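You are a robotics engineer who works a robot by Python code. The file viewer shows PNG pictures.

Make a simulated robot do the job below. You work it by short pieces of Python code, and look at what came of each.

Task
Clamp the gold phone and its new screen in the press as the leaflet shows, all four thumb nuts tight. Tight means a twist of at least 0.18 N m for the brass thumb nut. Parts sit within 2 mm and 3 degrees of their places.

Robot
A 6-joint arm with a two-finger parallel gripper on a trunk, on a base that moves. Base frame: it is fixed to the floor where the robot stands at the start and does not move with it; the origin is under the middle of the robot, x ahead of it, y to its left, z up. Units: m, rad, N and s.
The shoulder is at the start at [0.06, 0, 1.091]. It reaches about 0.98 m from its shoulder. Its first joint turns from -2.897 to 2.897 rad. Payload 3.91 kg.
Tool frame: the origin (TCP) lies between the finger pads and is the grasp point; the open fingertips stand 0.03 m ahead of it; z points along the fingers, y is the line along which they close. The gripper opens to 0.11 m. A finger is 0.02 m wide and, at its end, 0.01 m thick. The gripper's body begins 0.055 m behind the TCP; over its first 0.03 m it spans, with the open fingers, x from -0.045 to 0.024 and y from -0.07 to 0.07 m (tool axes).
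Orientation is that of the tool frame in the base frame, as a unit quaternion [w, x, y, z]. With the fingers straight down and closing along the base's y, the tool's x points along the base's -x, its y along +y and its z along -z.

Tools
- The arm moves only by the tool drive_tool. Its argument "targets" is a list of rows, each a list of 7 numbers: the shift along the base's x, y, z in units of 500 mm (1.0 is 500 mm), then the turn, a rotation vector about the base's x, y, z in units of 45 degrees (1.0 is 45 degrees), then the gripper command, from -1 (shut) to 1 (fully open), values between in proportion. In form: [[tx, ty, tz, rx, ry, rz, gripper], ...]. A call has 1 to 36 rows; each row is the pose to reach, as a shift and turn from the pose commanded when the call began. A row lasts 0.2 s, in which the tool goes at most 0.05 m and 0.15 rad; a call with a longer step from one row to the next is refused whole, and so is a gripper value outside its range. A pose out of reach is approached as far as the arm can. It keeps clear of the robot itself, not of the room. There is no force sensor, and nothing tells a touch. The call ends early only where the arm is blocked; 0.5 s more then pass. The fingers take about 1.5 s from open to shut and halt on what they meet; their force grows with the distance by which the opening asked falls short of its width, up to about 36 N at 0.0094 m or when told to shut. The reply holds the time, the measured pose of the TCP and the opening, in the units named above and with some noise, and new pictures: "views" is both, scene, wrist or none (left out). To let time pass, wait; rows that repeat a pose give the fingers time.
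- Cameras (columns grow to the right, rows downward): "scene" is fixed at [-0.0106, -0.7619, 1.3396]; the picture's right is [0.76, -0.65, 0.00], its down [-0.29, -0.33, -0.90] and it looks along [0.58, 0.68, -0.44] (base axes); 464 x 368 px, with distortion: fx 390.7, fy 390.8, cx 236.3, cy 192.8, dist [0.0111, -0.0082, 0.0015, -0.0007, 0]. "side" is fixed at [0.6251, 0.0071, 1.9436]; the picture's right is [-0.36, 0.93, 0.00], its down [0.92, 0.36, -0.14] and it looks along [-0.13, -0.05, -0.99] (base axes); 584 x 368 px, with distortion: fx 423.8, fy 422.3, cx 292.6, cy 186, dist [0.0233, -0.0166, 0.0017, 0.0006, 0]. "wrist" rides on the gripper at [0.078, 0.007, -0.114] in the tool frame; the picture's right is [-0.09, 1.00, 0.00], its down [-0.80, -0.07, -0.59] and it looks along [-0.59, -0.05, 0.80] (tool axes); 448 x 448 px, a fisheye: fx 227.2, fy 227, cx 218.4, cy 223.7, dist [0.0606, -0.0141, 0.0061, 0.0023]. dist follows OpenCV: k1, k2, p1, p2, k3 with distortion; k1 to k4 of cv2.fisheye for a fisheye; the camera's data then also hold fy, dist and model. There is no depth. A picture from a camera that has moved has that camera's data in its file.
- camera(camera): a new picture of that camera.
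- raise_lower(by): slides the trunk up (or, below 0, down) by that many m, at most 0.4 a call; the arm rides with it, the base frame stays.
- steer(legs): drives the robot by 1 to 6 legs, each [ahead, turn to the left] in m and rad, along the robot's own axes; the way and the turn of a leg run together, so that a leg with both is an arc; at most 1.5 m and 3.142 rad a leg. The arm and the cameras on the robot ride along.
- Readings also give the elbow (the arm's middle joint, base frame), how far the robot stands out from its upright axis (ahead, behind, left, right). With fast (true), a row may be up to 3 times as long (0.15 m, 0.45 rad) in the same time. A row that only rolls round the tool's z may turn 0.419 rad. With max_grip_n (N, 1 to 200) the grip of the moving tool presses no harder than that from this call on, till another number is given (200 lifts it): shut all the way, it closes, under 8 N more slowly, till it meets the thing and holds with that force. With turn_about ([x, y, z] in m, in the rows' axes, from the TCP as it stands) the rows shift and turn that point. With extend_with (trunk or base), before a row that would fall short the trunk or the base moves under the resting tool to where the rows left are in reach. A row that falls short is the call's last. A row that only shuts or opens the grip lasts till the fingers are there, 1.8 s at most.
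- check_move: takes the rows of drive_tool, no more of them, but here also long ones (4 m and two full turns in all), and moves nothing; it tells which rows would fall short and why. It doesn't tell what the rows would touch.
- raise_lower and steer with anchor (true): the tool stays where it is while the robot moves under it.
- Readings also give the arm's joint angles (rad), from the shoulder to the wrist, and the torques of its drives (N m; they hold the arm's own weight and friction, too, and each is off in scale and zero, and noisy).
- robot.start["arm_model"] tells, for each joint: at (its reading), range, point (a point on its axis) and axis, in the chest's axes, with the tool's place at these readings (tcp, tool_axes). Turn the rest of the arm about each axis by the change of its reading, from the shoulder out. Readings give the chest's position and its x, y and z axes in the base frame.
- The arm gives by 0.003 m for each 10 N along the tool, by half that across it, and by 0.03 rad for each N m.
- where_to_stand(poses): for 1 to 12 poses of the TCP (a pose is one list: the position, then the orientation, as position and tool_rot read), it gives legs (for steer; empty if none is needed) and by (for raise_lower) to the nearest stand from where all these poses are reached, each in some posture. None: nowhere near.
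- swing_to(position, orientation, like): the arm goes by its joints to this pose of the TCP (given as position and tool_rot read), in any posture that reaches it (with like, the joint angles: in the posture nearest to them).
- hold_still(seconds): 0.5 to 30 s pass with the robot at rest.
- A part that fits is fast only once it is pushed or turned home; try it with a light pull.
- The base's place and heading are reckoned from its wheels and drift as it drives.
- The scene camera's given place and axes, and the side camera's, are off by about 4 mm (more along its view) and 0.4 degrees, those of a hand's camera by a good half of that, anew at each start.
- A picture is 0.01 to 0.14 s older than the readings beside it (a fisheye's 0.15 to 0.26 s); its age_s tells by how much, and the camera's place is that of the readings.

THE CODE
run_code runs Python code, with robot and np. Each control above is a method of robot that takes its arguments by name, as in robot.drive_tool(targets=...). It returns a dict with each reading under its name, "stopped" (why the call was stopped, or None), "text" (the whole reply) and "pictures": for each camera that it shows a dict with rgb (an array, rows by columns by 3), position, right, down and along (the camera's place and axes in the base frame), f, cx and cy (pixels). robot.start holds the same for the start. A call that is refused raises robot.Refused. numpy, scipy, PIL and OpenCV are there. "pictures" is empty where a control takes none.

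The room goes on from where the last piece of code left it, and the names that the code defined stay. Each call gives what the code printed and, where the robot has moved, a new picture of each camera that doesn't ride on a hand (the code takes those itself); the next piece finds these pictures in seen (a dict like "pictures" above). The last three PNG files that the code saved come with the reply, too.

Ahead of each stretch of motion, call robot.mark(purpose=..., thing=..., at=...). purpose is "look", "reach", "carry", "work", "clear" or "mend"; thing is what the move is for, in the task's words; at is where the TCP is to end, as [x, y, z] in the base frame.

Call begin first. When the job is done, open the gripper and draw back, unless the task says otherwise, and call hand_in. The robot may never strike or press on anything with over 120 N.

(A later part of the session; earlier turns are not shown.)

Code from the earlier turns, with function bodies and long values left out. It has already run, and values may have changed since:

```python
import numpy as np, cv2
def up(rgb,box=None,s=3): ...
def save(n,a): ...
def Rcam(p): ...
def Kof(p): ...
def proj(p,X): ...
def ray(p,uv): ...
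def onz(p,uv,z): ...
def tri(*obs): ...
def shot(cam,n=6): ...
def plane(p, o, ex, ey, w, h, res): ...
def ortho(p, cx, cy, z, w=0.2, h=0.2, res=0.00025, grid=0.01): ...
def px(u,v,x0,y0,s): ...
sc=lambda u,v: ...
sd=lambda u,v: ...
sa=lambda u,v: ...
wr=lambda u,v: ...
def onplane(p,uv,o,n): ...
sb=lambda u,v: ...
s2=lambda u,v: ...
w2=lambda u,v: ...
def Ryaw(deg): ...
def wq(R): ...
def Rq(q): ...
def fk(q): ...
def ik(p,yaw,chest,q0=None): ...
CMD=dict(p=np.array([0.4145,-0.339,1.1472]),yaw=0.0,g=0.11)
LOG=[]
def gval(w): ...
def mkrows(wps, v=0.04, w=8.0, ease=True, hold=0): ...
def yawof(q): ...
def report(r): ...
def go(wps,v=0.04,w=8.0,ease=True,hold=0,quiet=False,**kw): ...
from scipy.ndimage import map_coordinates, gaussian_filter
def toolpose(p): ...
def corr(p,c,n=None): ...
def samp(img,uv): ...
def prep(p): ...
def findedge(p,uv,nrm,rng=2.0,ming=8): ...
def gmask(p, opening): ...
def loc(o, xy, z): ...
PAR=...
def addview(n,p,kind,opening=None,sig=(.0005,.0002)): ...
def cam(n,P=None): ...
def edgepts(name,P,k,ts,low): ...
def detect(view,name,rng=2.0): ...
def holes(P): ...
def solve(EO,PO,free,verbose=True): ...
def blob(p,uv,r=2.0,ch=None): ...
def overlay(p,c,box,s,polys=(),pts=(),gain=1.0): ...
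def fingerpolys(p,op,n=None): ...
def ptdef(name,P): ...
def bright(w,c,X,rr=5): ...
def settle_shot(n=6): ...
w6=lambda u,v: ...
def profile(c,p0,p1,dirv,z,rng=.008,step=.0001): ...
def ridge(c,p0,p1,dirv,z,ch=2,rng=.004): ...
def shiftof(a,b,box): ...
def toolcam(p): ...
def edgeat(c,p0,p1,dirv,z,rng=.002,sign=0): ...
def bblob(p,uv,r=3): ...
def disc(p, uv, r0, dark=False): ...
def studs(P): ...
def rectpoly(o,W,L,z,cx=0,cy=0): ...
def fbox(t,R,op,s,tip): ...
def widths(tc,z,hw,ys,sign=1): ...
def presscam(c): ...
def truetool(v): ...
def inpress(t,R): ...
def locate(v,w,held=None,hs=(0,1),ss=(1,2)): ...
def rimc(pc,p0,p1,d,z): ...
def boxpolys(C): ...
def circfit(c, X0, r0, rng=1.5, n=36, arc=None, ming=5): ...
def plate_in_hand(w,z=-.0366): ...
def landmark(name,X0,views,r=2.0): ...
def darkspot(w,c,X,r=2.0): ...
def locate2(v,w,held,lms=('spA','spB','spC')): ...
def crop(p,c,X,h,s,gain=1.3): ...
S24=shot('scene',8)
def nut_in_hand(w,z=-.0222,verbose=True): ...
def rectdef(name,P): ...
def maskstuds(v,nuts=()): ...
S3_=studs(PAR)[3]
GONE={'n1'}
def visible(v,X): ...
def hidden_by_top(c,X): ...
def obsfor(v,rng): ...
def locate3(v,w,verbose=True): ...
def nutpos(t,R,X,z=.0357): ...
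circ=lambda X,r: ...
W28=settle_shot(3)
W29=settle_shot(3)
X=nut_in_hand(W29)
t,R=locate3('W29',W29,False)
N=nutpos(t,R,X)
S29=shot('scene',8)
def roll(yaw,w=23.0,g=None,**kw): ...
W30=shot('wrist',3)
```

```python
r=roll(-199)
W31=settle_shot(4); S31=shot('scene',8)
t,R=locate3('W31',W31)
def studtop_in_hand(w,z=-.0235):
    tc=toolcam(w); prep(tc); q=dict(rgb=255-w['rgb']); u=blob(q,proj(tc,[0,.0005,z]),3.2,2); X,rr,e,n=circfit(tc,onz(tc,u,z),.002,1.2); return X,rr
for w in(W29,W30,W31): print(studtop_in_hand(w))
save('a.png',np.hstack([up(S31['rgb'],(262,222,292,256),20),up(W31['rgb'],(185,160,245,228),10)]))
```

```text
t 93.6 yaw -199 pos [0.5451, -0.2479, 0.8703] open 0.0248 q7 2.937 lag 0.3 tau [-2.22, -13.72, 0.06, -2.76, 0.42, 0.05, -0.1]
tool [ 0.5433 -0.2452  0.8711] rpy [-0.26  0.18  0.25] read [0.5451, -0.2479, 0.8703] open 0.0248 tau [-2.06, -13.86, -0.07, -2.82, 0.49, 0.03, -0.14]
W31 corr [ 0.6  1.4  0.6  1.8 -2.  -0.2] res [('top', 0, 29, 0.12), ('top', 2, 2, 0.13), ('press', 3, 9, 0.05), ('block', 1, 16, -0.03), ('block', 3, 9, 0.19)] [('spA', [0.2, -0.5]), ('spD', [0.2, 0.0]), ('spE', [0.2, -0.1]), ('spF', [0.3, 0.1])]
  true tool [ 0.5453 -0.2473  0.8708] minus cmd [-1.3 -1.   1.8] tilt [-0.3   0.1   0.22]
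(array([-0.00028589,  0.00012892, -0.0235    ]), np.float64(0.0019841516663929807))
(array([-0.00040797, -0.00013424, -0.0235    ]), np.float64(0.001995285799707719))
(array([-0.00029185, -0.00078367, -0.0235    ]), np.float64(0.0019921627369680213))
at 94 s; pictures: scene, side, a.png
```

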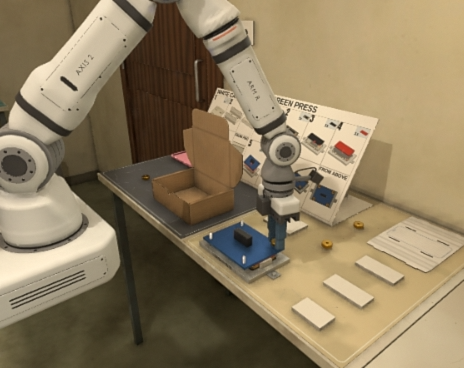

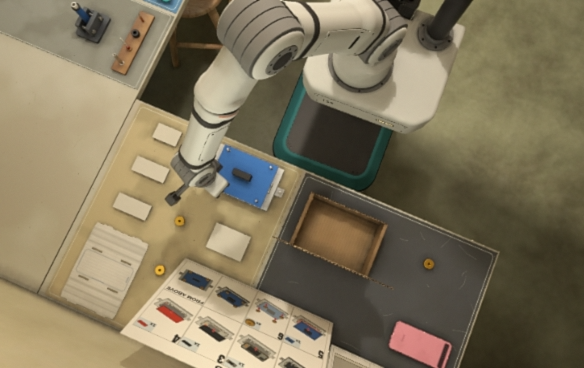

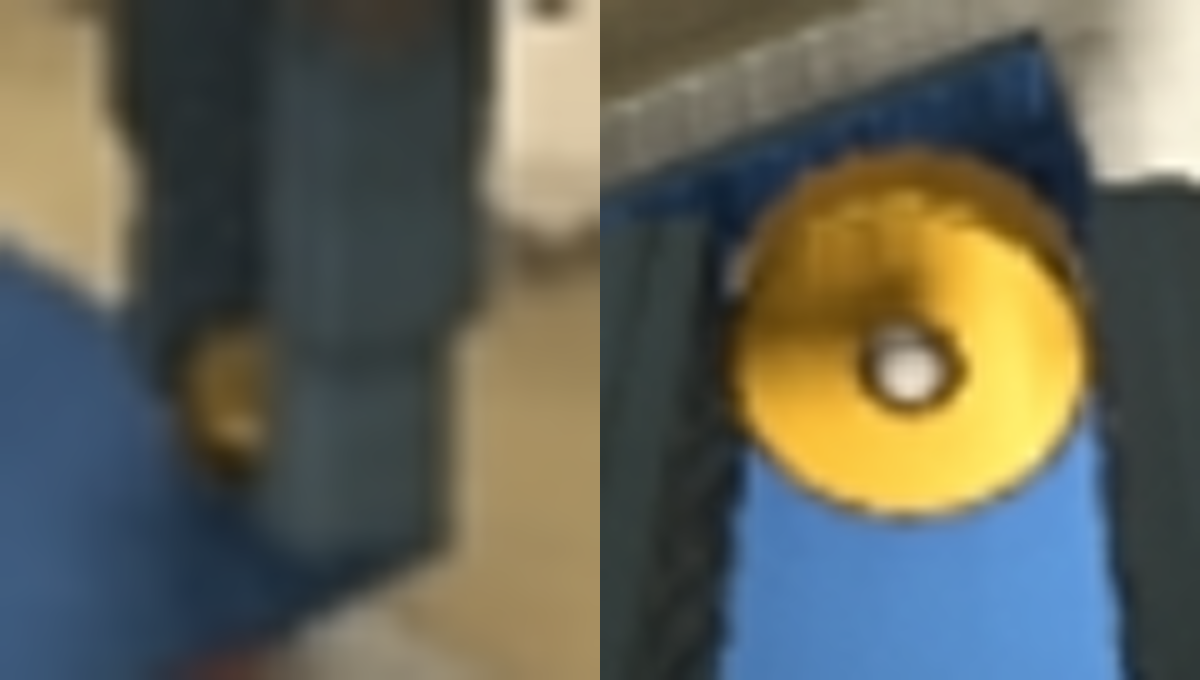

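```python
def rewind(yaw,dp=(0,0,0),op=0.034,force=None):
    # open, turn the wrist back, close
    dp=np.array(dp,float)/.5; n=int(np.ceil(abs(yaw-CMD['yaw'])/23.0)); ys=np.linspace(0,yaw-CMD['yaw'],n+1)[1:]
    rows=[[0,0,0,0,0,0,gval(op)]]
    if np.abs(dp).max()>0: rows+=[[*dp,0,0,8/45,gval(op)]]; n=int(np.ceil(abs(yaw-CMD['yaw']-8)/23.0)); ys=np.linspace(8,yaw-CMD['yaw'],n+1)[1:]
    rows+=[[*dp,0,0,y/45,gval(op)] for y in ys]+[[*dp,0,0,ys[-1]/45,-1]]
    kw={} if force is None else dict(max_grip_n=force)
    r=robot.drive_tool(targets=[[float(x) for x in q] for q in rows],**kw); CMD.update(yaw=float(yaw),g=0.0,p=CMD['p']+dp*.5); LOG.append((dict(CMD),r))
    print('regrip t',r['clock'],'pos',r['position'],'open',r['opening'],'tau',r['joint torques'])
    if r['stopped']: print(r['text']); raise RuntimeError('stopped')
    return r
S_ref=shot('scene',10)
r=rewind(137,(-.0003,-.0005,-.0008))
W32=shot('wrist',3); print(studtop_in_hand(W32))
for y in(25,-87,-199):
    r=roll(y)
    if r['joint torques'][6]>-0.04: break
W33=shot('wrist',3); S33=shot('scene',10); print(studtop_in_hand(W33))
save('a.png',np.hstack([up(W32['rgb'],(185,160,245,228),10),up(W33['rgb'],(185,160,245,228),10)]))
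save('b.png',np.hstack([up(s['rgb'],(195,215,295,285),7) for s in(S_ref,S33)]))
```

```text
regrip t 99.2 pos [0.5445, -0.2465, 0.8689] open 0.0247 tau [-0.42, -15.2, 0.05, -3.54, 0.15, -0.23, -0.12]
(array([ 0.00212203,  0.00069491, -0.0235    ]), np.float64(0.0019859122269424993))
t 100.6 yaw 25 pos [0.5458, -0.2469, 0.868] open 0.0247 q7 -0.974 lag 0.08 tau [-0.55, -15.48, 0.04, -2.84, 0.24, 0.26, -0.11]
t 102.0 yaw -87 pos [0.5455, -0.2473, 0.8676] open 0.0247 q7 0.981 lag 0.05 tau [-0.16, -15.2, -0.13, -2.91, 0.27, 0.4, -0.12]
t 103.7 yaw -199 pos [0.5463, -0.2469, 0.8667] open 0.0247 q7 2.937 lag -0.17 tau [-0.83, -15.23, -0.05, -2.96, 0.02, 0.31, -0.1]
(array([-0.00072118, -0.00081266, -0.0235    ]), np.float64(0.0020808241867484273))
at 104 s; pictures: scene, side, a.png, b.png
```

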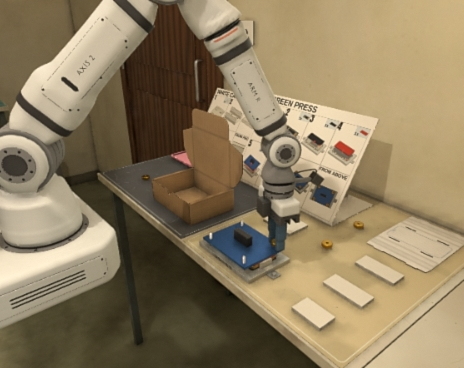

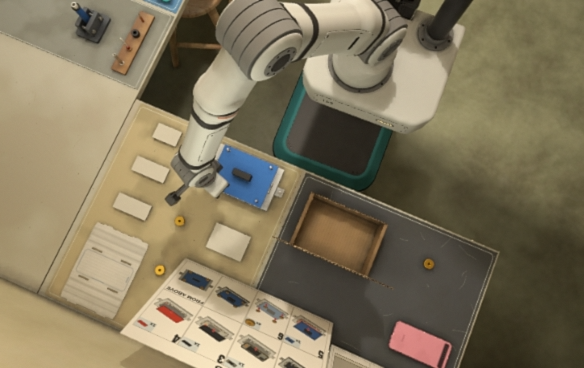

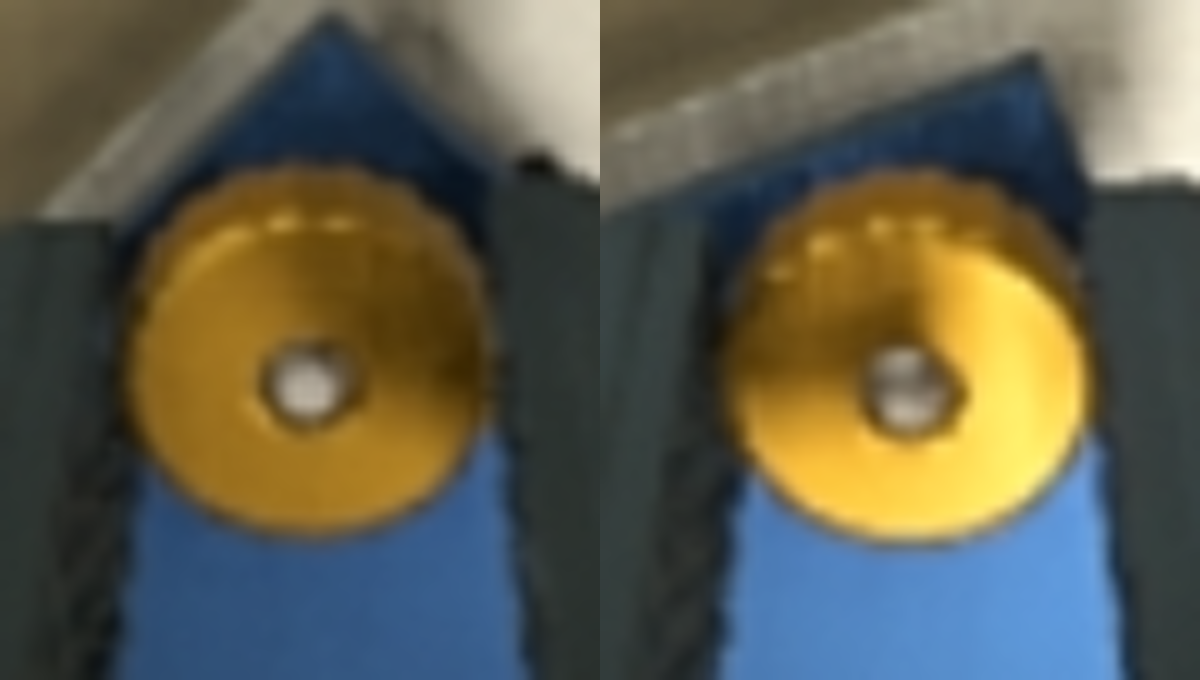

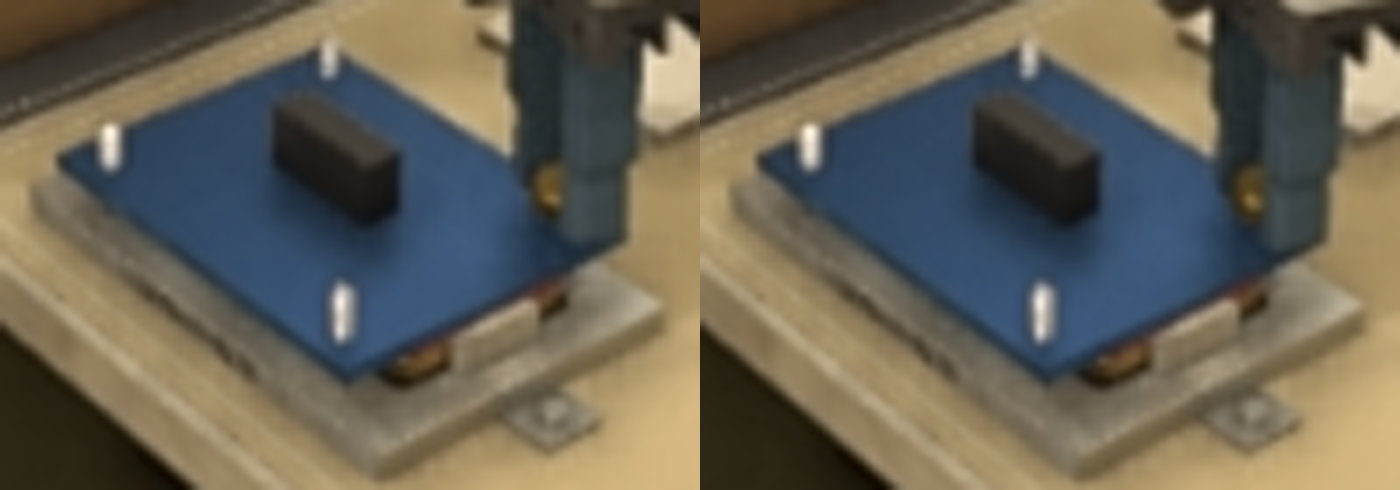

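```python
r=rewind(137,(0,0,-.0006))
for y in(68,-1,-70,-135,-199):
    r=roll(y)
    if r['joint torques'][6]>-0.04: break
W34=shot('wrist',3); S34=shot('scene',10)
print(shiftof(S_ref,S34,(200,228,222,246)),shiftof(S_ref,S34,(228,224,256,250)),shiftof(S_ref,S34,(235,252,256,273)))
save('a.png',np.hstack([up(W33['rgb'],(185,160,245,228),10),up(W34['rgb'],(185,160,245,228),10)]))
save('b.png',np.hstack([up(s['rgb'],(195,215,295,285),7) for s in(S_ref,S34)]))
```

```text
regrip t 108.9 pos [0.5461, -0.2467, 0.8665] open 0.025 tau [-0.52, -15.74, 0.13, -4.02, 0.1, -0.18, -0.12]
t 110.1 yaw 68 pos [0.5466, -0.2466, 0.867] open 0.0243 q7 -1.724 lag -0.12 tau [-0.58, -16.23, 0.04, -4.26, -0.01, -0.24, -0.18]
t 111.2 yaw -1 pos [0.5468, -0.2469, 0.8668] open 0.0243 q7 -0.518 lag -0.32 tau [-0.86, -15.6, 0.08, -3.21, 0.19, 0.27, -0.15]
t 112.1 yaw -70 pos [0.5466, -0.2472, 0.8666] open 0.0243 q7 0.684 lag -0.09 tau [-1.02, -16.47, 0.05, -3.31, 0.09, 0.28, -0.1]
t 113.2 yaw -135 pos [0.5462, -0.2471, 0.8664] open 0.0243 q7 1.822 lag -0.24 tau [-0.86, -16.49, 0.04, -3.41, 0.2, 0.25, -0.13]
t 114.2 yaw -199 pos [0.5462, -0.2468, 0.8663] open 0.0243 q7 2.936 lag -0.12 tau [-0.37, -16.9, -0.08, -4.38, 0.27, -0.04, -0.16]
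(array([-0., -0.], dtype=float32), 1.0) (array([0.01, 0.01], dtype=float32), 1.0) (array([-0.01, -0.01], dtype=float32), 1.0)
at 114 s; pictures: scene, side, a.png, b.png
```

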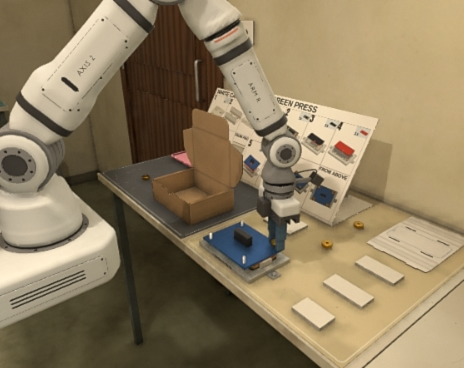

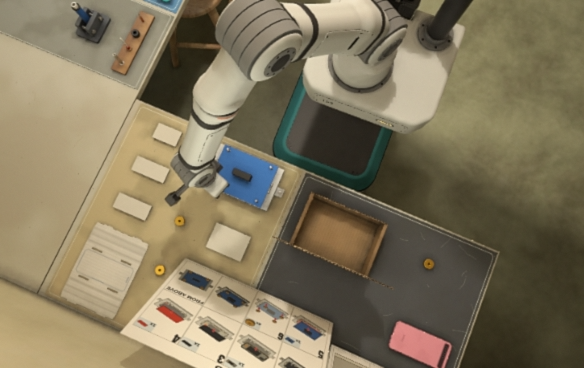

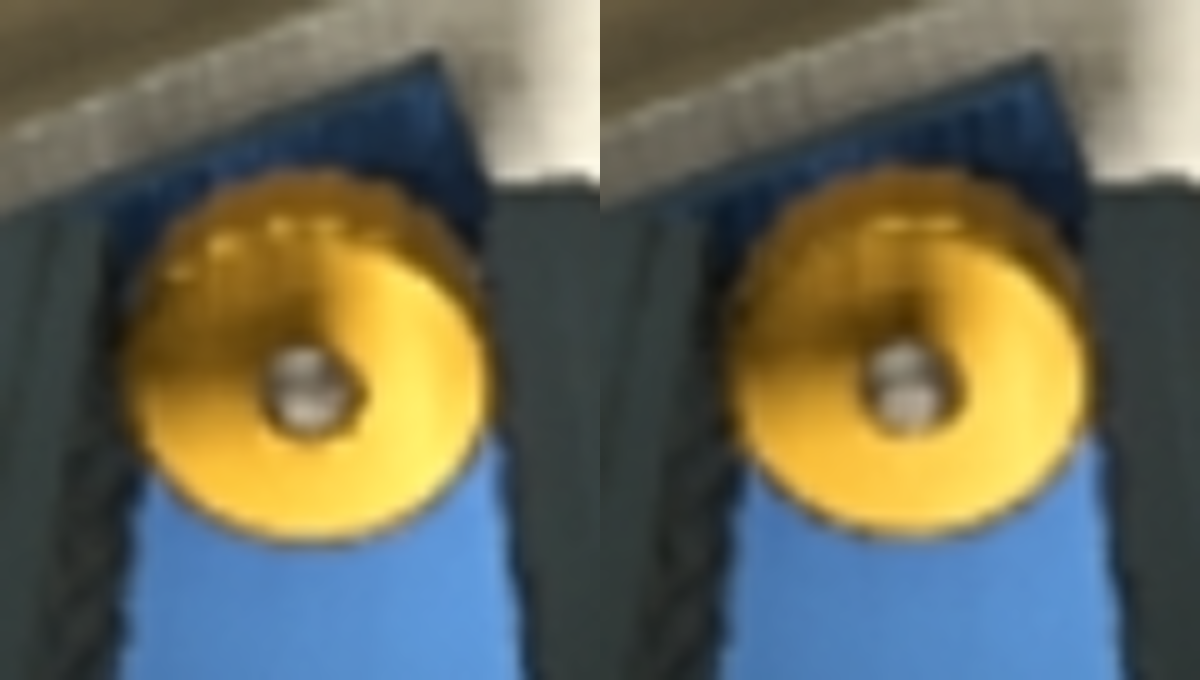

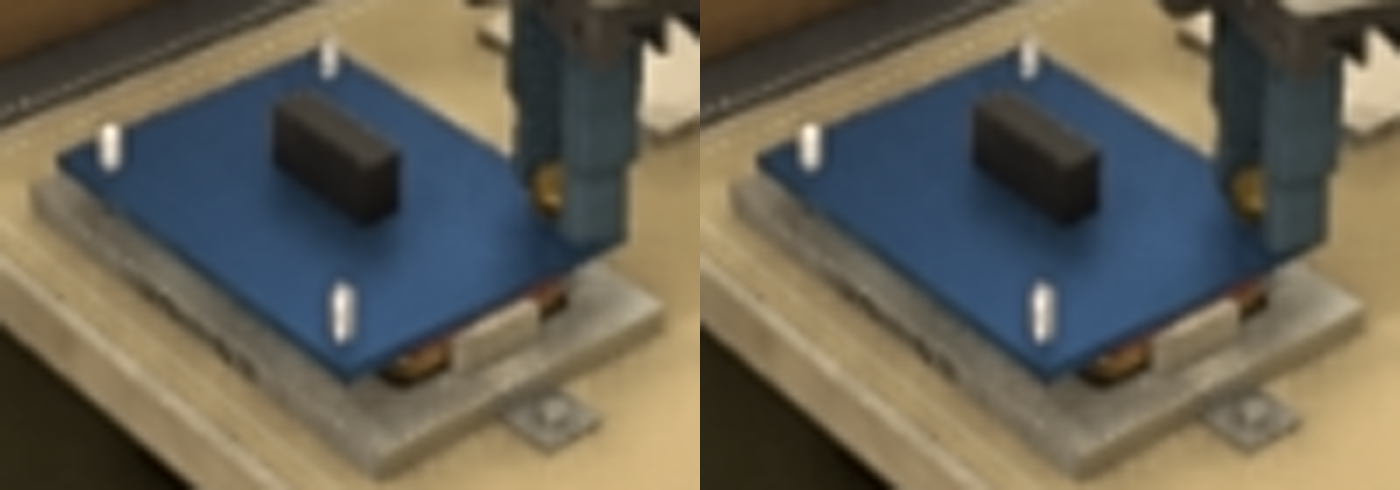

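```python
def nutdepth(w,show=False):
    tc=toolcam(w); prep(tc); z=-.022
    # far half of the nut's top outline, and the far edge of the stud's top face
    O,ro,eo,no=circfit(tc,[0,0,z],.0119,2.5,arc=np.linspace(-140,-40,25))
    s,I=profile(tc,[O[0]-.003,0],[O[0]+.003,0],[0,1],z,.018,.00005); s2,J=profile(tc,[O[0]-.0006,0],[O[0]+.0006,0],[0,1],z,.018,.00005)
    y=I[:,0]-I[:,2]; g=np.gradient(gaussian_filter(y,3)); m=s<-.008; k=np.argmax(g*m); w_=np.clip(g-g[k]*.6,0,None)*(abs(s-s[k])<.001); far=(w_*s).sum()/w_.sum()+.00012
    b=J[:,2]; g=np.gradient(gaussian_filter(b,3)); m=(s>far+.005)&(s<far+.0135); k=np.argmax(g*m); w_=np.clip(g-g[k]*.6,0,None)*(abs(s-s[k])<.001); st=(w_*s).sum()/w_.sum()
    prot=(.0119-.002-(st-far))/.62
    return round(far*1000,2),round(st*1000,2),'stud proud by',round(prot*1000,2)
for n,w in dict(W29=W29,W30=W30,W31=W31,W32=W32,W33=W33,W34=W34).items(): print(n,*nutdepth(w))
save('a.png',np.vstack([np.hstack([ortho(toolcam(w),0,0,-.022,.036,.036,.00009,0) for w in ws]) for ws in((W29,W30,W31),(W32,W33,W34))]))
```

```text
W29 -10.87 -1.05 stud proud by 0.12
W30 -10.74 -1.11 stud proud by 0.43
W31 -11.22 -1.9 stud proud by 0.94
W32 -12.92 -2.99 stud proud by -0.05
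W33 -13.48 -4.01 stud proud by 0.69
W34 -12.98 -3.8 stud proud by 1.16
at 114 s; pictures: a.png
```

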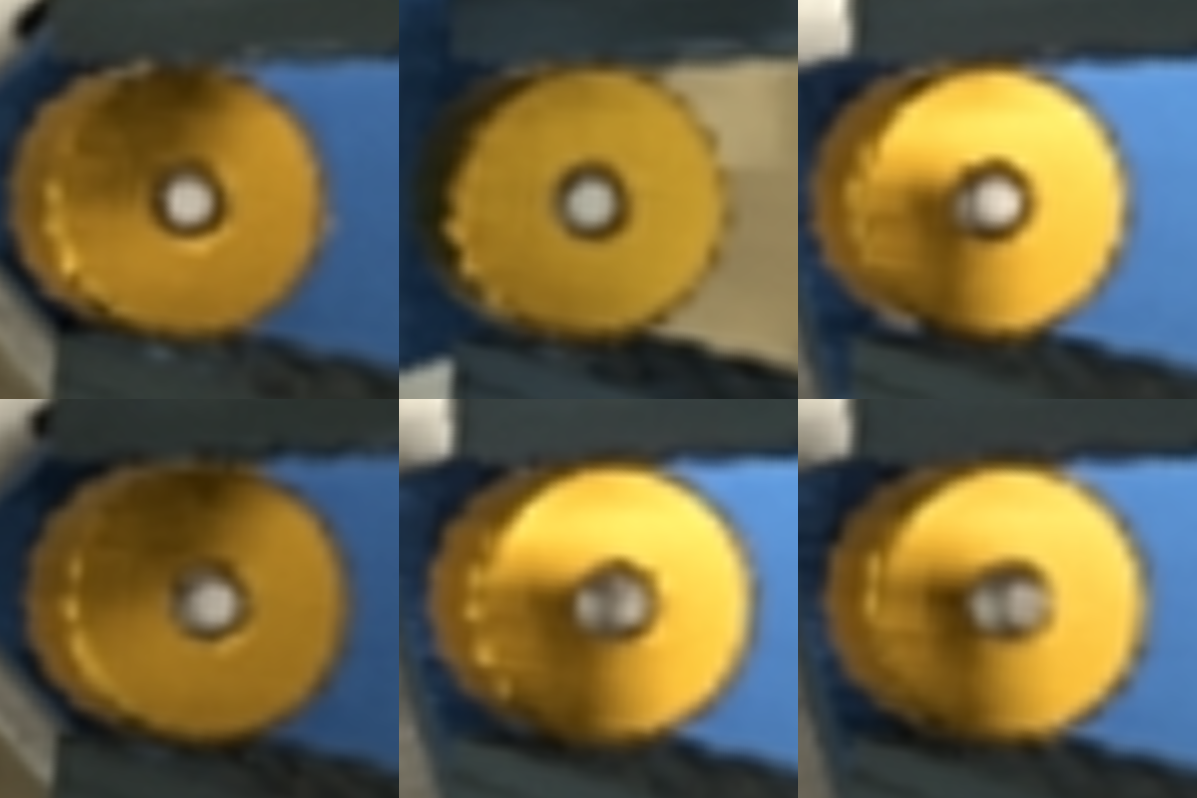

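```python
r=rewind(137)
WS=[shot('wrist',2)]
for y in(91,45,-1,-47,-93,-139,-199):
    r=roll(y); WS.append(shot('wrist',2))
    if r['joint torques'][6]>-0.03: break
S35=shot('scene',10)
print(shiftof(S_ref,S35,(200,228,222,246)),shiftof(S_ref,S35,(228,224,256,250)),shiftof(S_ref,S35,(235,252,256,273)))
ims=[ortho(toolcam(w),0,0,-.022,.036,.036,.0001,0)[:355,:355] for w in WS]; ims+=[ims[0]*0]*(8-len(ims))
save('a.png',np.vstack([np.hstack(ims[:4]),np.hstack(ims[4:])]))
```

```text
regrip t 119.8 pos [0.5447, -0.2472, 0.8693] open 0.0248 tau [-0.51, -13.82, 0.06, -3.32, -0.07, -0.33, -0.07]
t 120.6 yaw 91 pos [0.5451, -0.2471, 0.8692] open 0.0248 q7 -2.138 lag 0.25 tau [-0.42, -13.94, 0.16, -3.44, -0.05, -0.16, -0.1]
t 121.6 yaw 45 pos [0.5452, -0.2475, 0.8689] open 0.0246 q7 -1.33 lag 0.05 tau [-0.93, -14.45, 0.06, -2.48, 0.07, 0.21, -0.06]
t 122.6 yaw -1 pos [0.5447, -0.2466, 0.8686] open 0.0246 q7 -0.517 lag -0.01 tau [-0.68, -14.55, 0.08, -2.31, 0.29, 0.37, -0.13]
t 123.5 yaw -47 pos [0.5446, -0.2467, 0.8685] open 0.0245 q7 0.295 lag -0.33 tau [-0.98, -14.64, 0.04, -2.31, 0.41, 0.31, -0.19]
t 124.4 yaw -93 pos [0.5444, -0.2467, 0.8683] open 0.0245 q7 1.094 lag -0.21 tau [-0.97, -14.86, -0.1, -2.41, 0.19, 0.23, -0.17]
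t 125.2 yaw -139 pos [0.5444, -0.2467, 0.8682] open 0.0245 q7 1.897 lag -0.22 tau [-0.91, -14.23, 0.07, -2.4, 0.12, 0.47, -0.12]
t 126.1 yaw -199 pos [0.546, -0.2468, 0.8664] open 0.0245 q7 2.936 lag -0.07 tau [-0.4, -14.51, 0.1, -3.47, -0.1, -0.08, -0.08]
(array([ 0.03, -0.07], dtype=float32), 0.998) (array([-0.02, -0.01], dtype=float32), 0.998) (array([-0.  , -0.04], dtype=float32), 0.998)
at 126 s; pictures: scene, side, a.png
```

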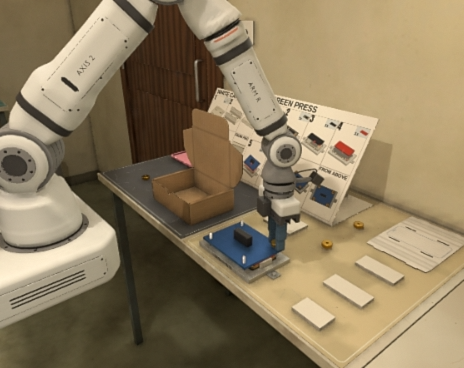

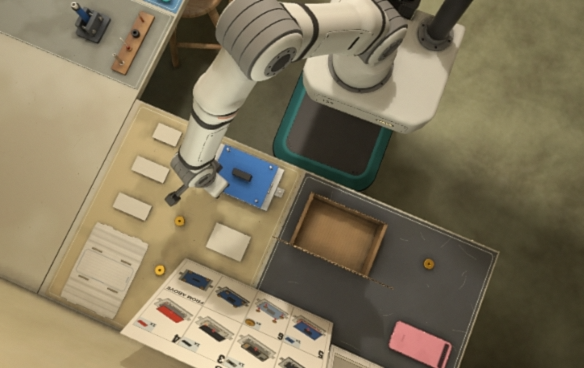

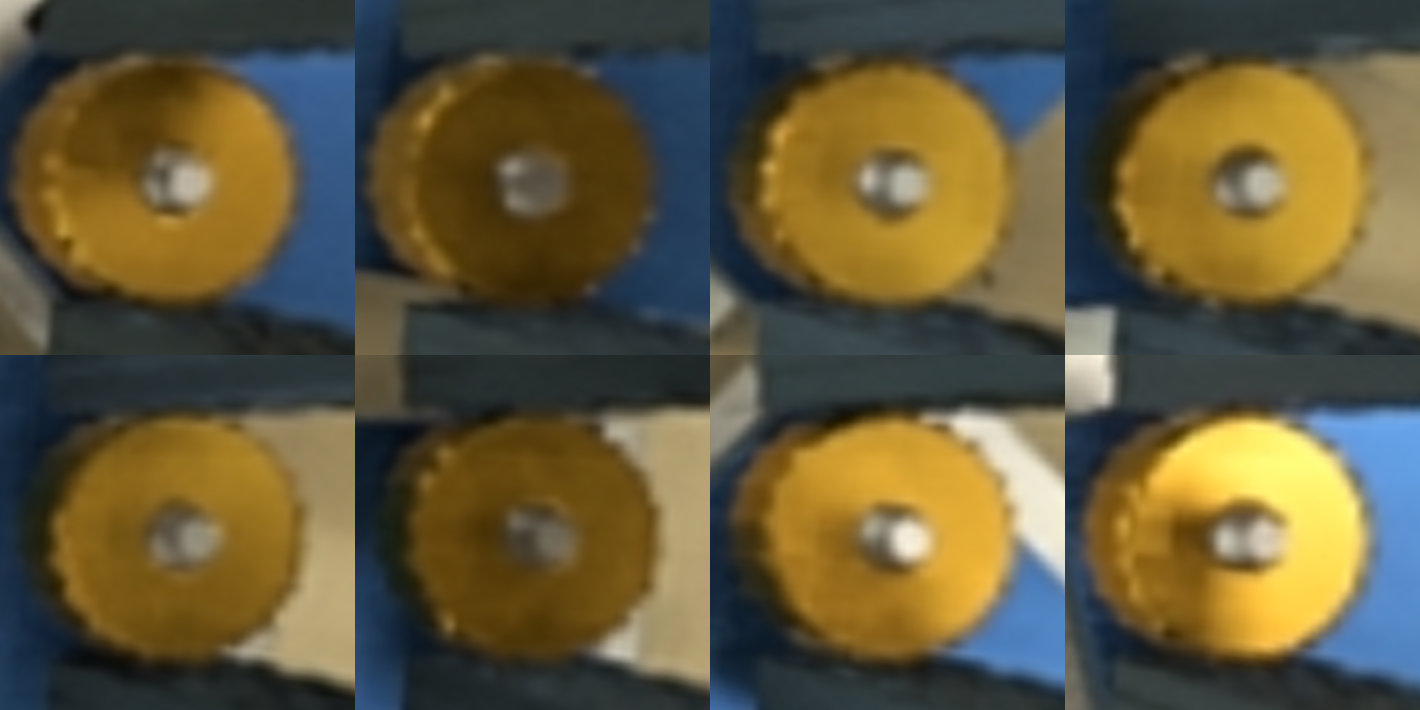

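```python
NUTS=[3]
robot.mark(purpose='clear',thing='brass thumb nut',at=[0.546,-0.247,0.895])
r=go([(None,None,0.036)],quiet=True)
robot.mark(purpose='reach',thing='brass thumb nut',at=[0.5383,0.3548,0.836])
wp=[([0.5462,-0.2465,0.893],-185,None),([0.505,-0.18,0.925],-132,None),([0.485,0.0,0.935],-85,None),([0.49,0.22,0.93],-35,None),([0.532,0.343,0.892],0,0.038),([0.5400,0.3548,0.866],10,None)]
v=[.015,.03,.04,.04,.035,.015]
rows,Q=mkrows(wp,v); print(len(rows),robot.check_move(targets=rows)['text'])
r=go(wp,v)
W36=settle_shot(); S36=shot('scene',12)
print(shiftof(S24,S36,(200,228,222,246)),shiftof(S24,S36,(228,224,256,250)),shiftof(S24,S36,(235,252,256,273)),shiftof(S24,S36,(234,216,250,228)))
def nut_on_table(w,X0):
    c=corr(w,PAR['cw']); prep(c); t,R=toolpose(w); z=X0[2]
    X,rr,e,n=circfit(c,onz(c,blob(w,proj(c,X0),5,0),z),.0033)
    print('nut',X.round(4),'r',round(rr*1000,2),'from tool',((X-t)*1000).round(2)); return X,X-t
X,d=nut_on_table(W36,np.r_[PAR['n4'][:2],.8137])
save('a.png',up(W36['rgb'],(60,0,420,270),3)); save('b.png',np.hstack([up(s['rgb'],(195,215,295,285),7) for s in(S24,S36)]))
```

```text
29 every row is in reach
t 133.3 stopped None pos [0.539, 0.3546, 0.8647] cmd [0.54   0.3548 0.866 ] rpy [-0.1   0.12  9.87] cmdyaw 10.0 open 0.0372
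  q [-0.721, 0.754, 0.0, 1.798, -0.005, 0.595, 0.552] tau [-0.4, -17.08, 0.0, -4.0, 0.04, -0.23, -0.09] chest [0.074, 0.0009, 1.0914]
tool [0.5398 0.3539 0.8667] rpy [-0.36 -0.02 -0.15] read [0.539, 0.3546, 0.8648] open 0.0372 tau [-0.44, -17.01, 0.06, -4.09, 0.04, -0.14, -0.13]
(array([ 0.01, -0.1 ], dtype=float32), 0.955) (array([0.01, 0.13], dtype=float32), 0.983) (array([0.1 , 0.02], dtype=float32), 0.989) (array([-0.04, -0.  ], dtype=float32), 0.994)
nut [0.5407 0.3539 0.8137] r 3.42 from tool [ 8.700e-01 -4.000e-02 -5.299e+01]
at 134 s; pictures: scene, side, a.png, b.png
```

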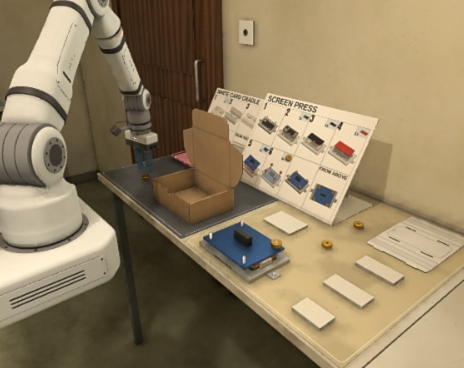

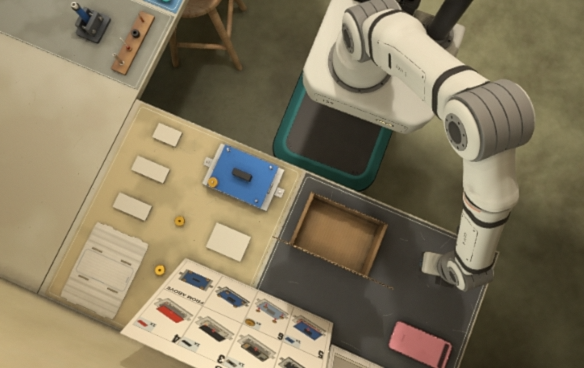

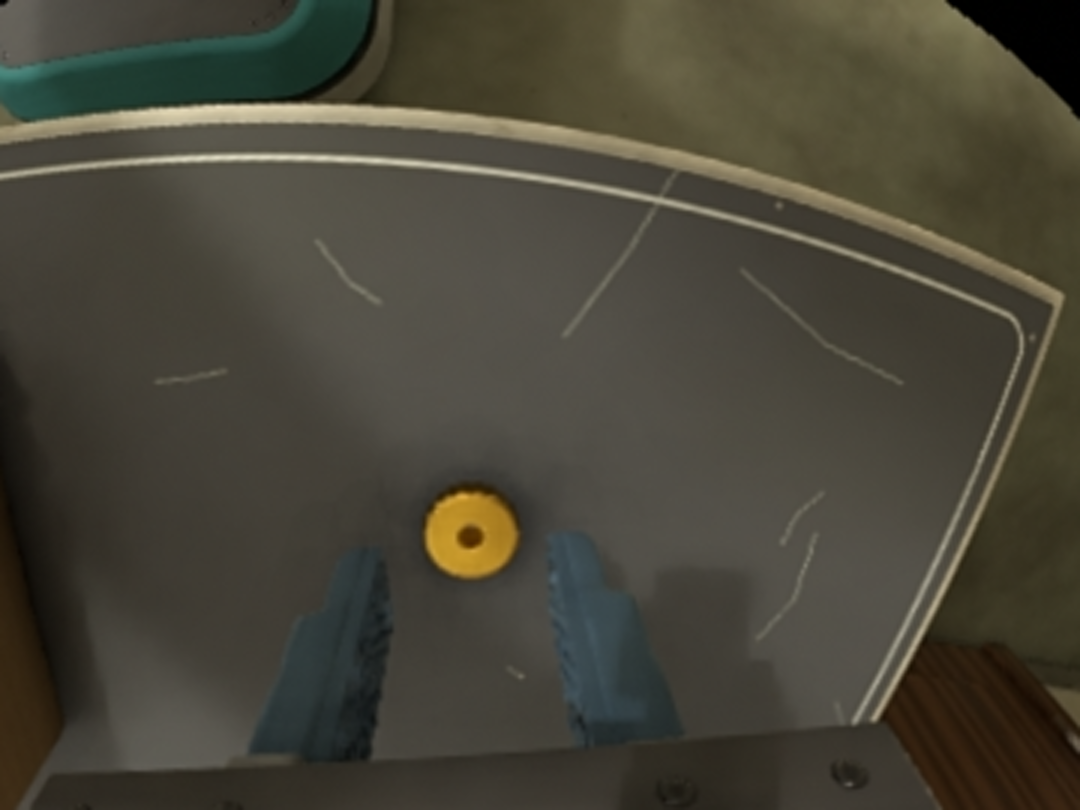

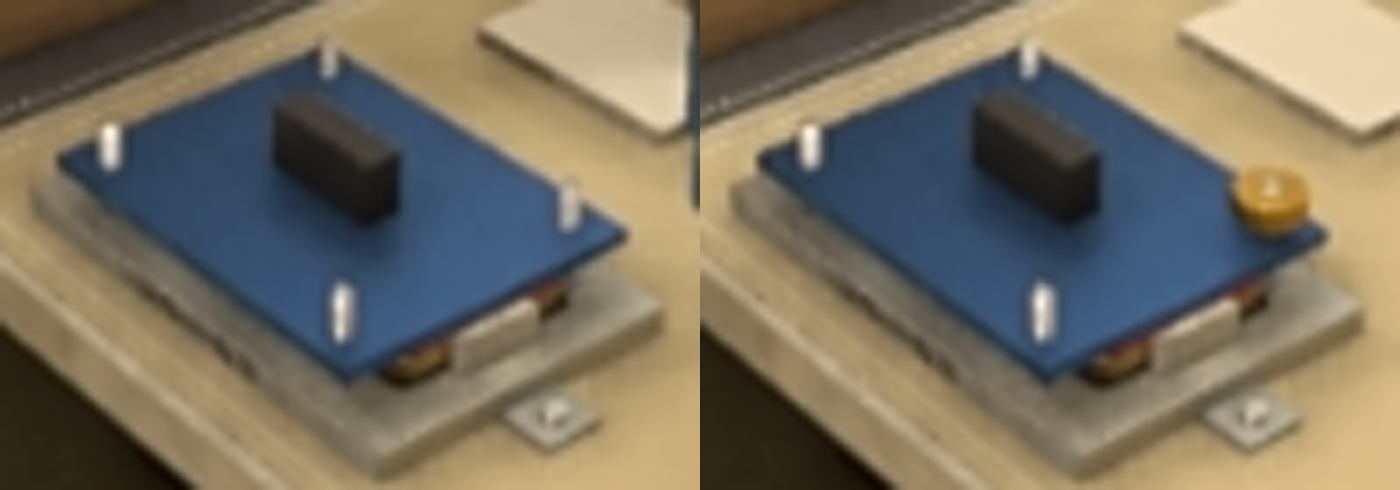

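```python
r=go([([0.5401,0.3548,0.85],None,None),([0.5401,0.3548,0.8365],None,0.032)],v=[.012,.008],quiet=True)
r=go([(None,None,0.0)],max_grip_n=15)
W37=shot('wrist',3); X=nut_in_hand(W37); GONE.add('n4')
assert .023<r['opening']<.026
S1_=studs(PAR)[1]
robot.mark(purpose='carry',thing='brass thumb nut',at=[*S1_[:2].round(4),0.872])
tx,ty=S1_[0]+.0011,S1_[1]+.0007
wp=[([0.5395,0.3545,0.86],20,None),([0.51,0.31,0.915],50,None),([0.47,0.17,0.93],85,None),([0.455,-0.06,0.925],128,None),([tx,ty,0.902],144,None),([tx,ty,0.8895],147,None)]
v=[.012,.03,.04,.04,.025,.007]
rows,Q=mkrows(wp,v); print(len(rows),robot.check_move(targets=rows)['text'])
r=go(wp,v)
W38=settle_shot(); S38=shot('scene',8)
X=nut_in_hand(W38); t,R=locate3('W38',W38); N=nutpos(t,R,X); print('nut - stud',((N-S1_)*1000).round(2))
save('a.png',overlay(W38,cam('W38'),(0,0,448,270),3,[circ(S1_,.003),circ(S1_-[0,0,.0155],.0038),rectpoly(PAR['top'],PAR['top'][4],PAR['top'][5],PAR['top'][3])]))
cS=corr(S38,PAR['cs']); save('b.png',overlay(S38,cS,(195,205,230,245),20,[circ(N+[0,0,.013],.0125),circ(S1_,.003),circ(S1_-[0,0,.015],.003)]))
```

```text
t 136.1 stopped None pos [0.5396, 0.3552, 0.8371] cmd [0.5401 0.3548 0.8365] rpy [0.   0.   9.87] cmdyaw 10.0 open 0.0256
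  q [-0.721, 0.808, 0.0, 1.791, -0.003, 0.543, 0.55] tau [-0.31, -16.91, -0.03, -3.98, 0.02, -0.2, -0.11] chest [0.074, 0.0009, 1.0914]
nut hole [ -0.41   1.17 -22.2 ] r 3.37 0.1 36 | far outline [ -0.49   0.95 -22.2 ] 11.83 25
22 every row is in reach
t 141.1 stopped None pos [0.4536, -0.1207, 0.89] cmd [ 0.4545 -0.1203  0.8895] rpy [  0.     0.   147.12] cmdyaw 147.0 open 0.0253
  q [0.361, 0.428, 0.0, 2.428, -0.003, 0.286, -2.925] tau [-0.74, -11.16, 0.08, -2.75, 0.02, -0.13, -0.11] chest [0.074, 0.0009, 1.0914]
tool [ 0.4531 -0.1194  0.8913] rpy [-0.05 -0.06  0.09] read [0.4537, -0.1206, 0.89] open 0.0253 tau [-0.34, -11.06, -0.23, -2.75, 0.05, -0.19, -0.13]
nut hole [ -0.08   1.23 -22.2 ] r 3.38 0.04 36 | far outline [ -0.36   1.81 -22.2 ] 12.44 25
W38 corr [ 1.6  0.9  0.9  0.6 -2.6 -0.5] res [('top', 0, 21, 0.17), ('top', 1, 28, -0.19), ('top', 2, 21, 0.15), ('top', 3, 19, -0.24), ('press', 2, 23, -0.04), ('press', 3, 4, 1.26)] [('spA', [-0.0, -0.3])]
  true tool [ 0.4539 -0.1222  0.8906] minus cmd [-0.6 -1.9  1.1] tilt [-0.14 -0.12  0.04]
nut - stud [ 1.63 -1.88  6.92]
at 142 s; pictures: scene, side, a.png, b.png
```

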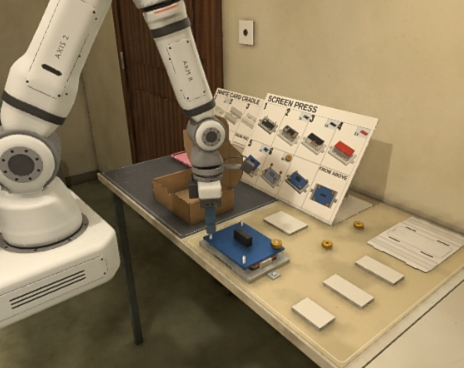

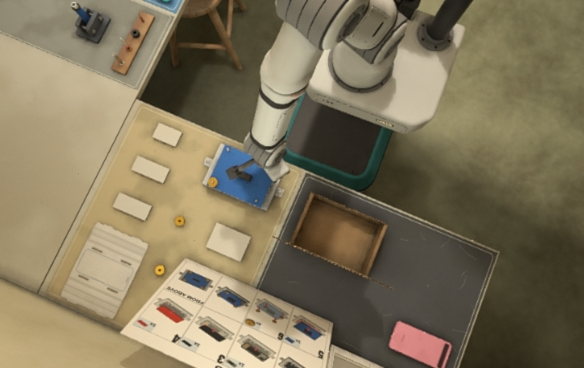

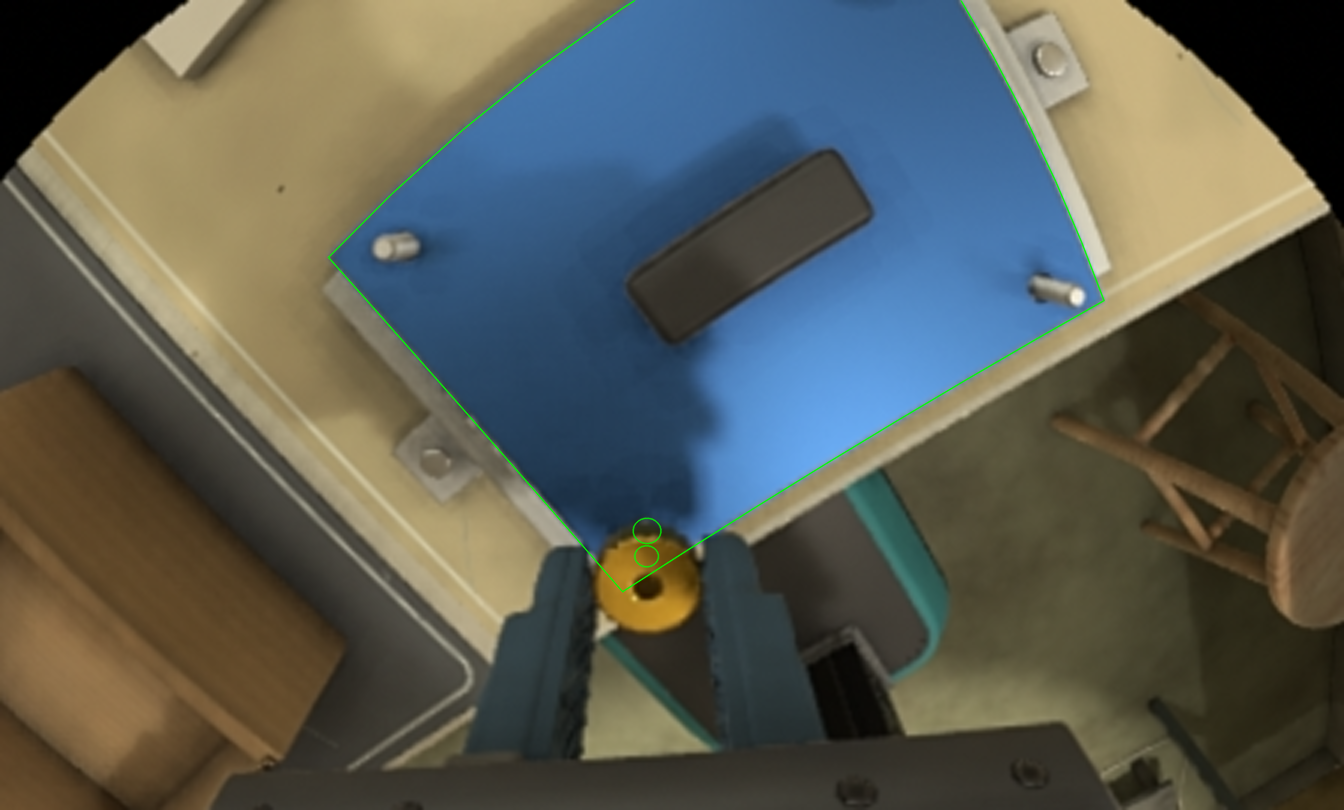

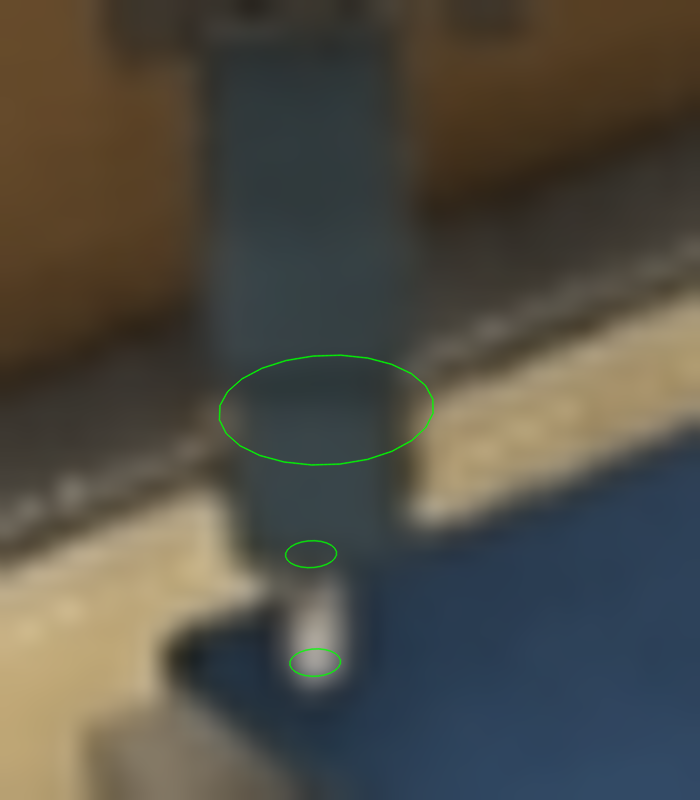

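```python
cx_,cy_=tx-.0010,ty+.0014
r=go([([cx_,cy_,0.887],None,None),([cx_,cy_,0.8805],None,None)],v=.002)
assert r['position'][2]<0.8825
robot.mark(purpose='work',thing='brass thumb nut',at=[*S1_[:2].round(4),0.868])
r=go([([cx_,cy_-.0003,0.8700],None,None)],v=.003)
W39=settle_shot(3)
t,R=locate3('W39',W39,False); print('tool - stud',((t-S1_)*1000).round(2))
save('a.png',ortho(toolcam(W39),0,0,-.023,.036,.036,.00008,0))
```

```text
t 143.0 stopped None pos [0.4525, -0.1185, 0.881] cmd [ 0.4535 -0.1189  0.8805] rpy [1.1000e-01 3.0000e-02 1.4701e+02] cmdyaw 147.0 open 0.0253
  q [0.358, 0.452, 0.0, 2.431, -0.003, 0.258, -2.922] tau [-0.46, -11.09, 0.06, -2.5, 0.0, -0.24, -0.09] chest [0.0741, 0.0008, 1.0913]
t 144.2 stopped None pos [0.4531, -0.1198, 0.8729] cmd [ 0.4535 -0.1192  0.87  ] rpy [4.000e-02 2.500e-01 1.469e+02] cmdyaw 147.0 open 0.0251
  q [0.358, 0.476, 0.0, 2.431, -0.009, 0.229, -2.915] tau [-0.89, -9.14, 0.01, -1.32, 0.05, 0.04, -0.12] chest [0.0738, 0.0008, 1.0915]
tool [ 0.4534 -0.1185  0.8743] rpy [-0.19 -0.18 -0.1 ] read [0.4531, -0.1198, 0.8728] open 0.0252 tau [-0.84, -9.68, 0.0, -1.21, 0.12, 0.08, -0.17]
  true tool [ 0.4531 -0.1208  0.8732] minus cmd [-0.4 -1.6  3.2] tilt [-0.3  -0.23 -0.01]
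tool - stud [-0.29  0.23 25.2 ]
at 145 s; pictures: scene, side, a.png
```

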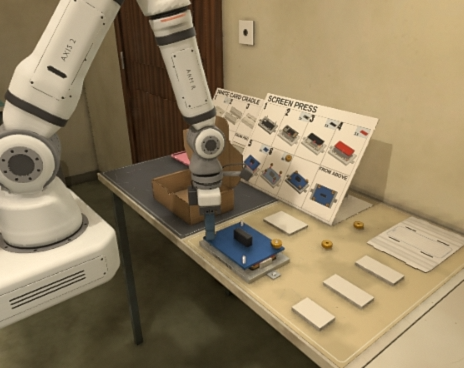

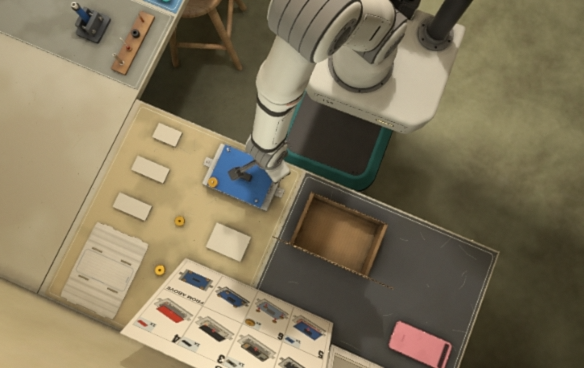

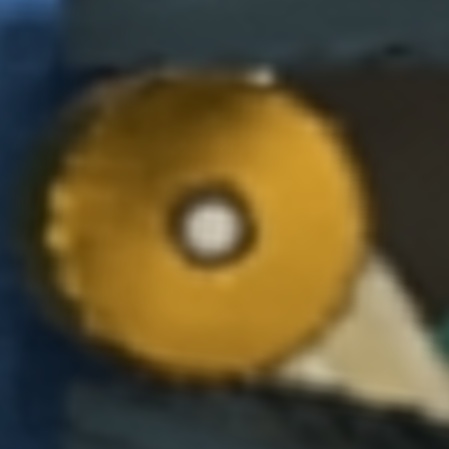

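```python
WS=[]
r=roll(-190); WS.append(shot('wrist',2))
for k in range(3):
    r=rewind(147,(0,-.0002,-.0018) if k==0 else (0,0,-.0006) if k==1 else (0,0,0))
    stop=False
    for y in([-190] if k<2 else [-20,-190]):
        r=roll(y)
        if r['joint torques'][6]>-0.02: stop=True; break
    WS.append(shot('wrist',2))
    if stop: break
NUTS=[3,1]
S40=shot('scene',12)
ims=[ortho(toolcam(w),0,0,-.022,.036,.036,.0001,0)[:355,:355] for w in WS]
save('a.png',np.hstack(ims)); save('b.png',np.hstack([up(s['rgb'],(195,215,295,285),7) for s in(S38,S40)]))
```

```text
t 148.3 yaw -190 pos [0.4544, -0.1197, 0.8706] open 0.0249 q7 2.962 lag -0.34 tau [-0.27, -10.49, 0.02, 0.14, 0.18, 0.94, -0.11]
regrip t 153.3 pos [0.4532, -0.1186, 0.8687] open 0.0249 tau [-0.39, -11.44, 0.12, -2.37, 0.19, -0.21, -0.16]
t 156.8 yaw -190 pos [0.4539, -0.1199, 0.8679] open 0.0245 q7 2.967 lag 0.16 tau [-0.95, -11.81, 0.21, -1.36, 0.02, 0.13, -0.07]
regrip t 161.7 pos [0.4526, -0.1198, 0.8674] open 0.0252 tau [-0.28, -11.25, 0.15, -2.44, -0.08, -0.23, -0.12]
t 165.1 yaw -190 pos [0.4537, -0.1188, 0.8679] open 0.0247 q7 2.978 lag 0.04 tau [-0.67, -11.71, 0.02, -1.42, 0.13, 0.17, -0.1]
regrip t 170.1 pos [0.4532, -0.1193, 0.8682] open 0.0249 tau [-0.5, -11.37, 0.07, -2.25, 0.13, -0.25, -0.14]
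t 172.3 yaw -20 pos [0.4543, -0.1186, 0.867] open 0.0249 q7 -0.007 lag -0.23 tau [0.12, -10.55, 0.07, -0.8, 0.03, 0.6, -0.12]
t 174.3 yaw -190 pos [0.4538, -0.1186, 0.8677] open 0.0249 q7 2.955 lag -0.1 tau [0.13, -11.26, -0.03, -1.24, -0.14, 0.25, -0.13]
at 174 s; pictures: scene, side, a.png, b.png
```

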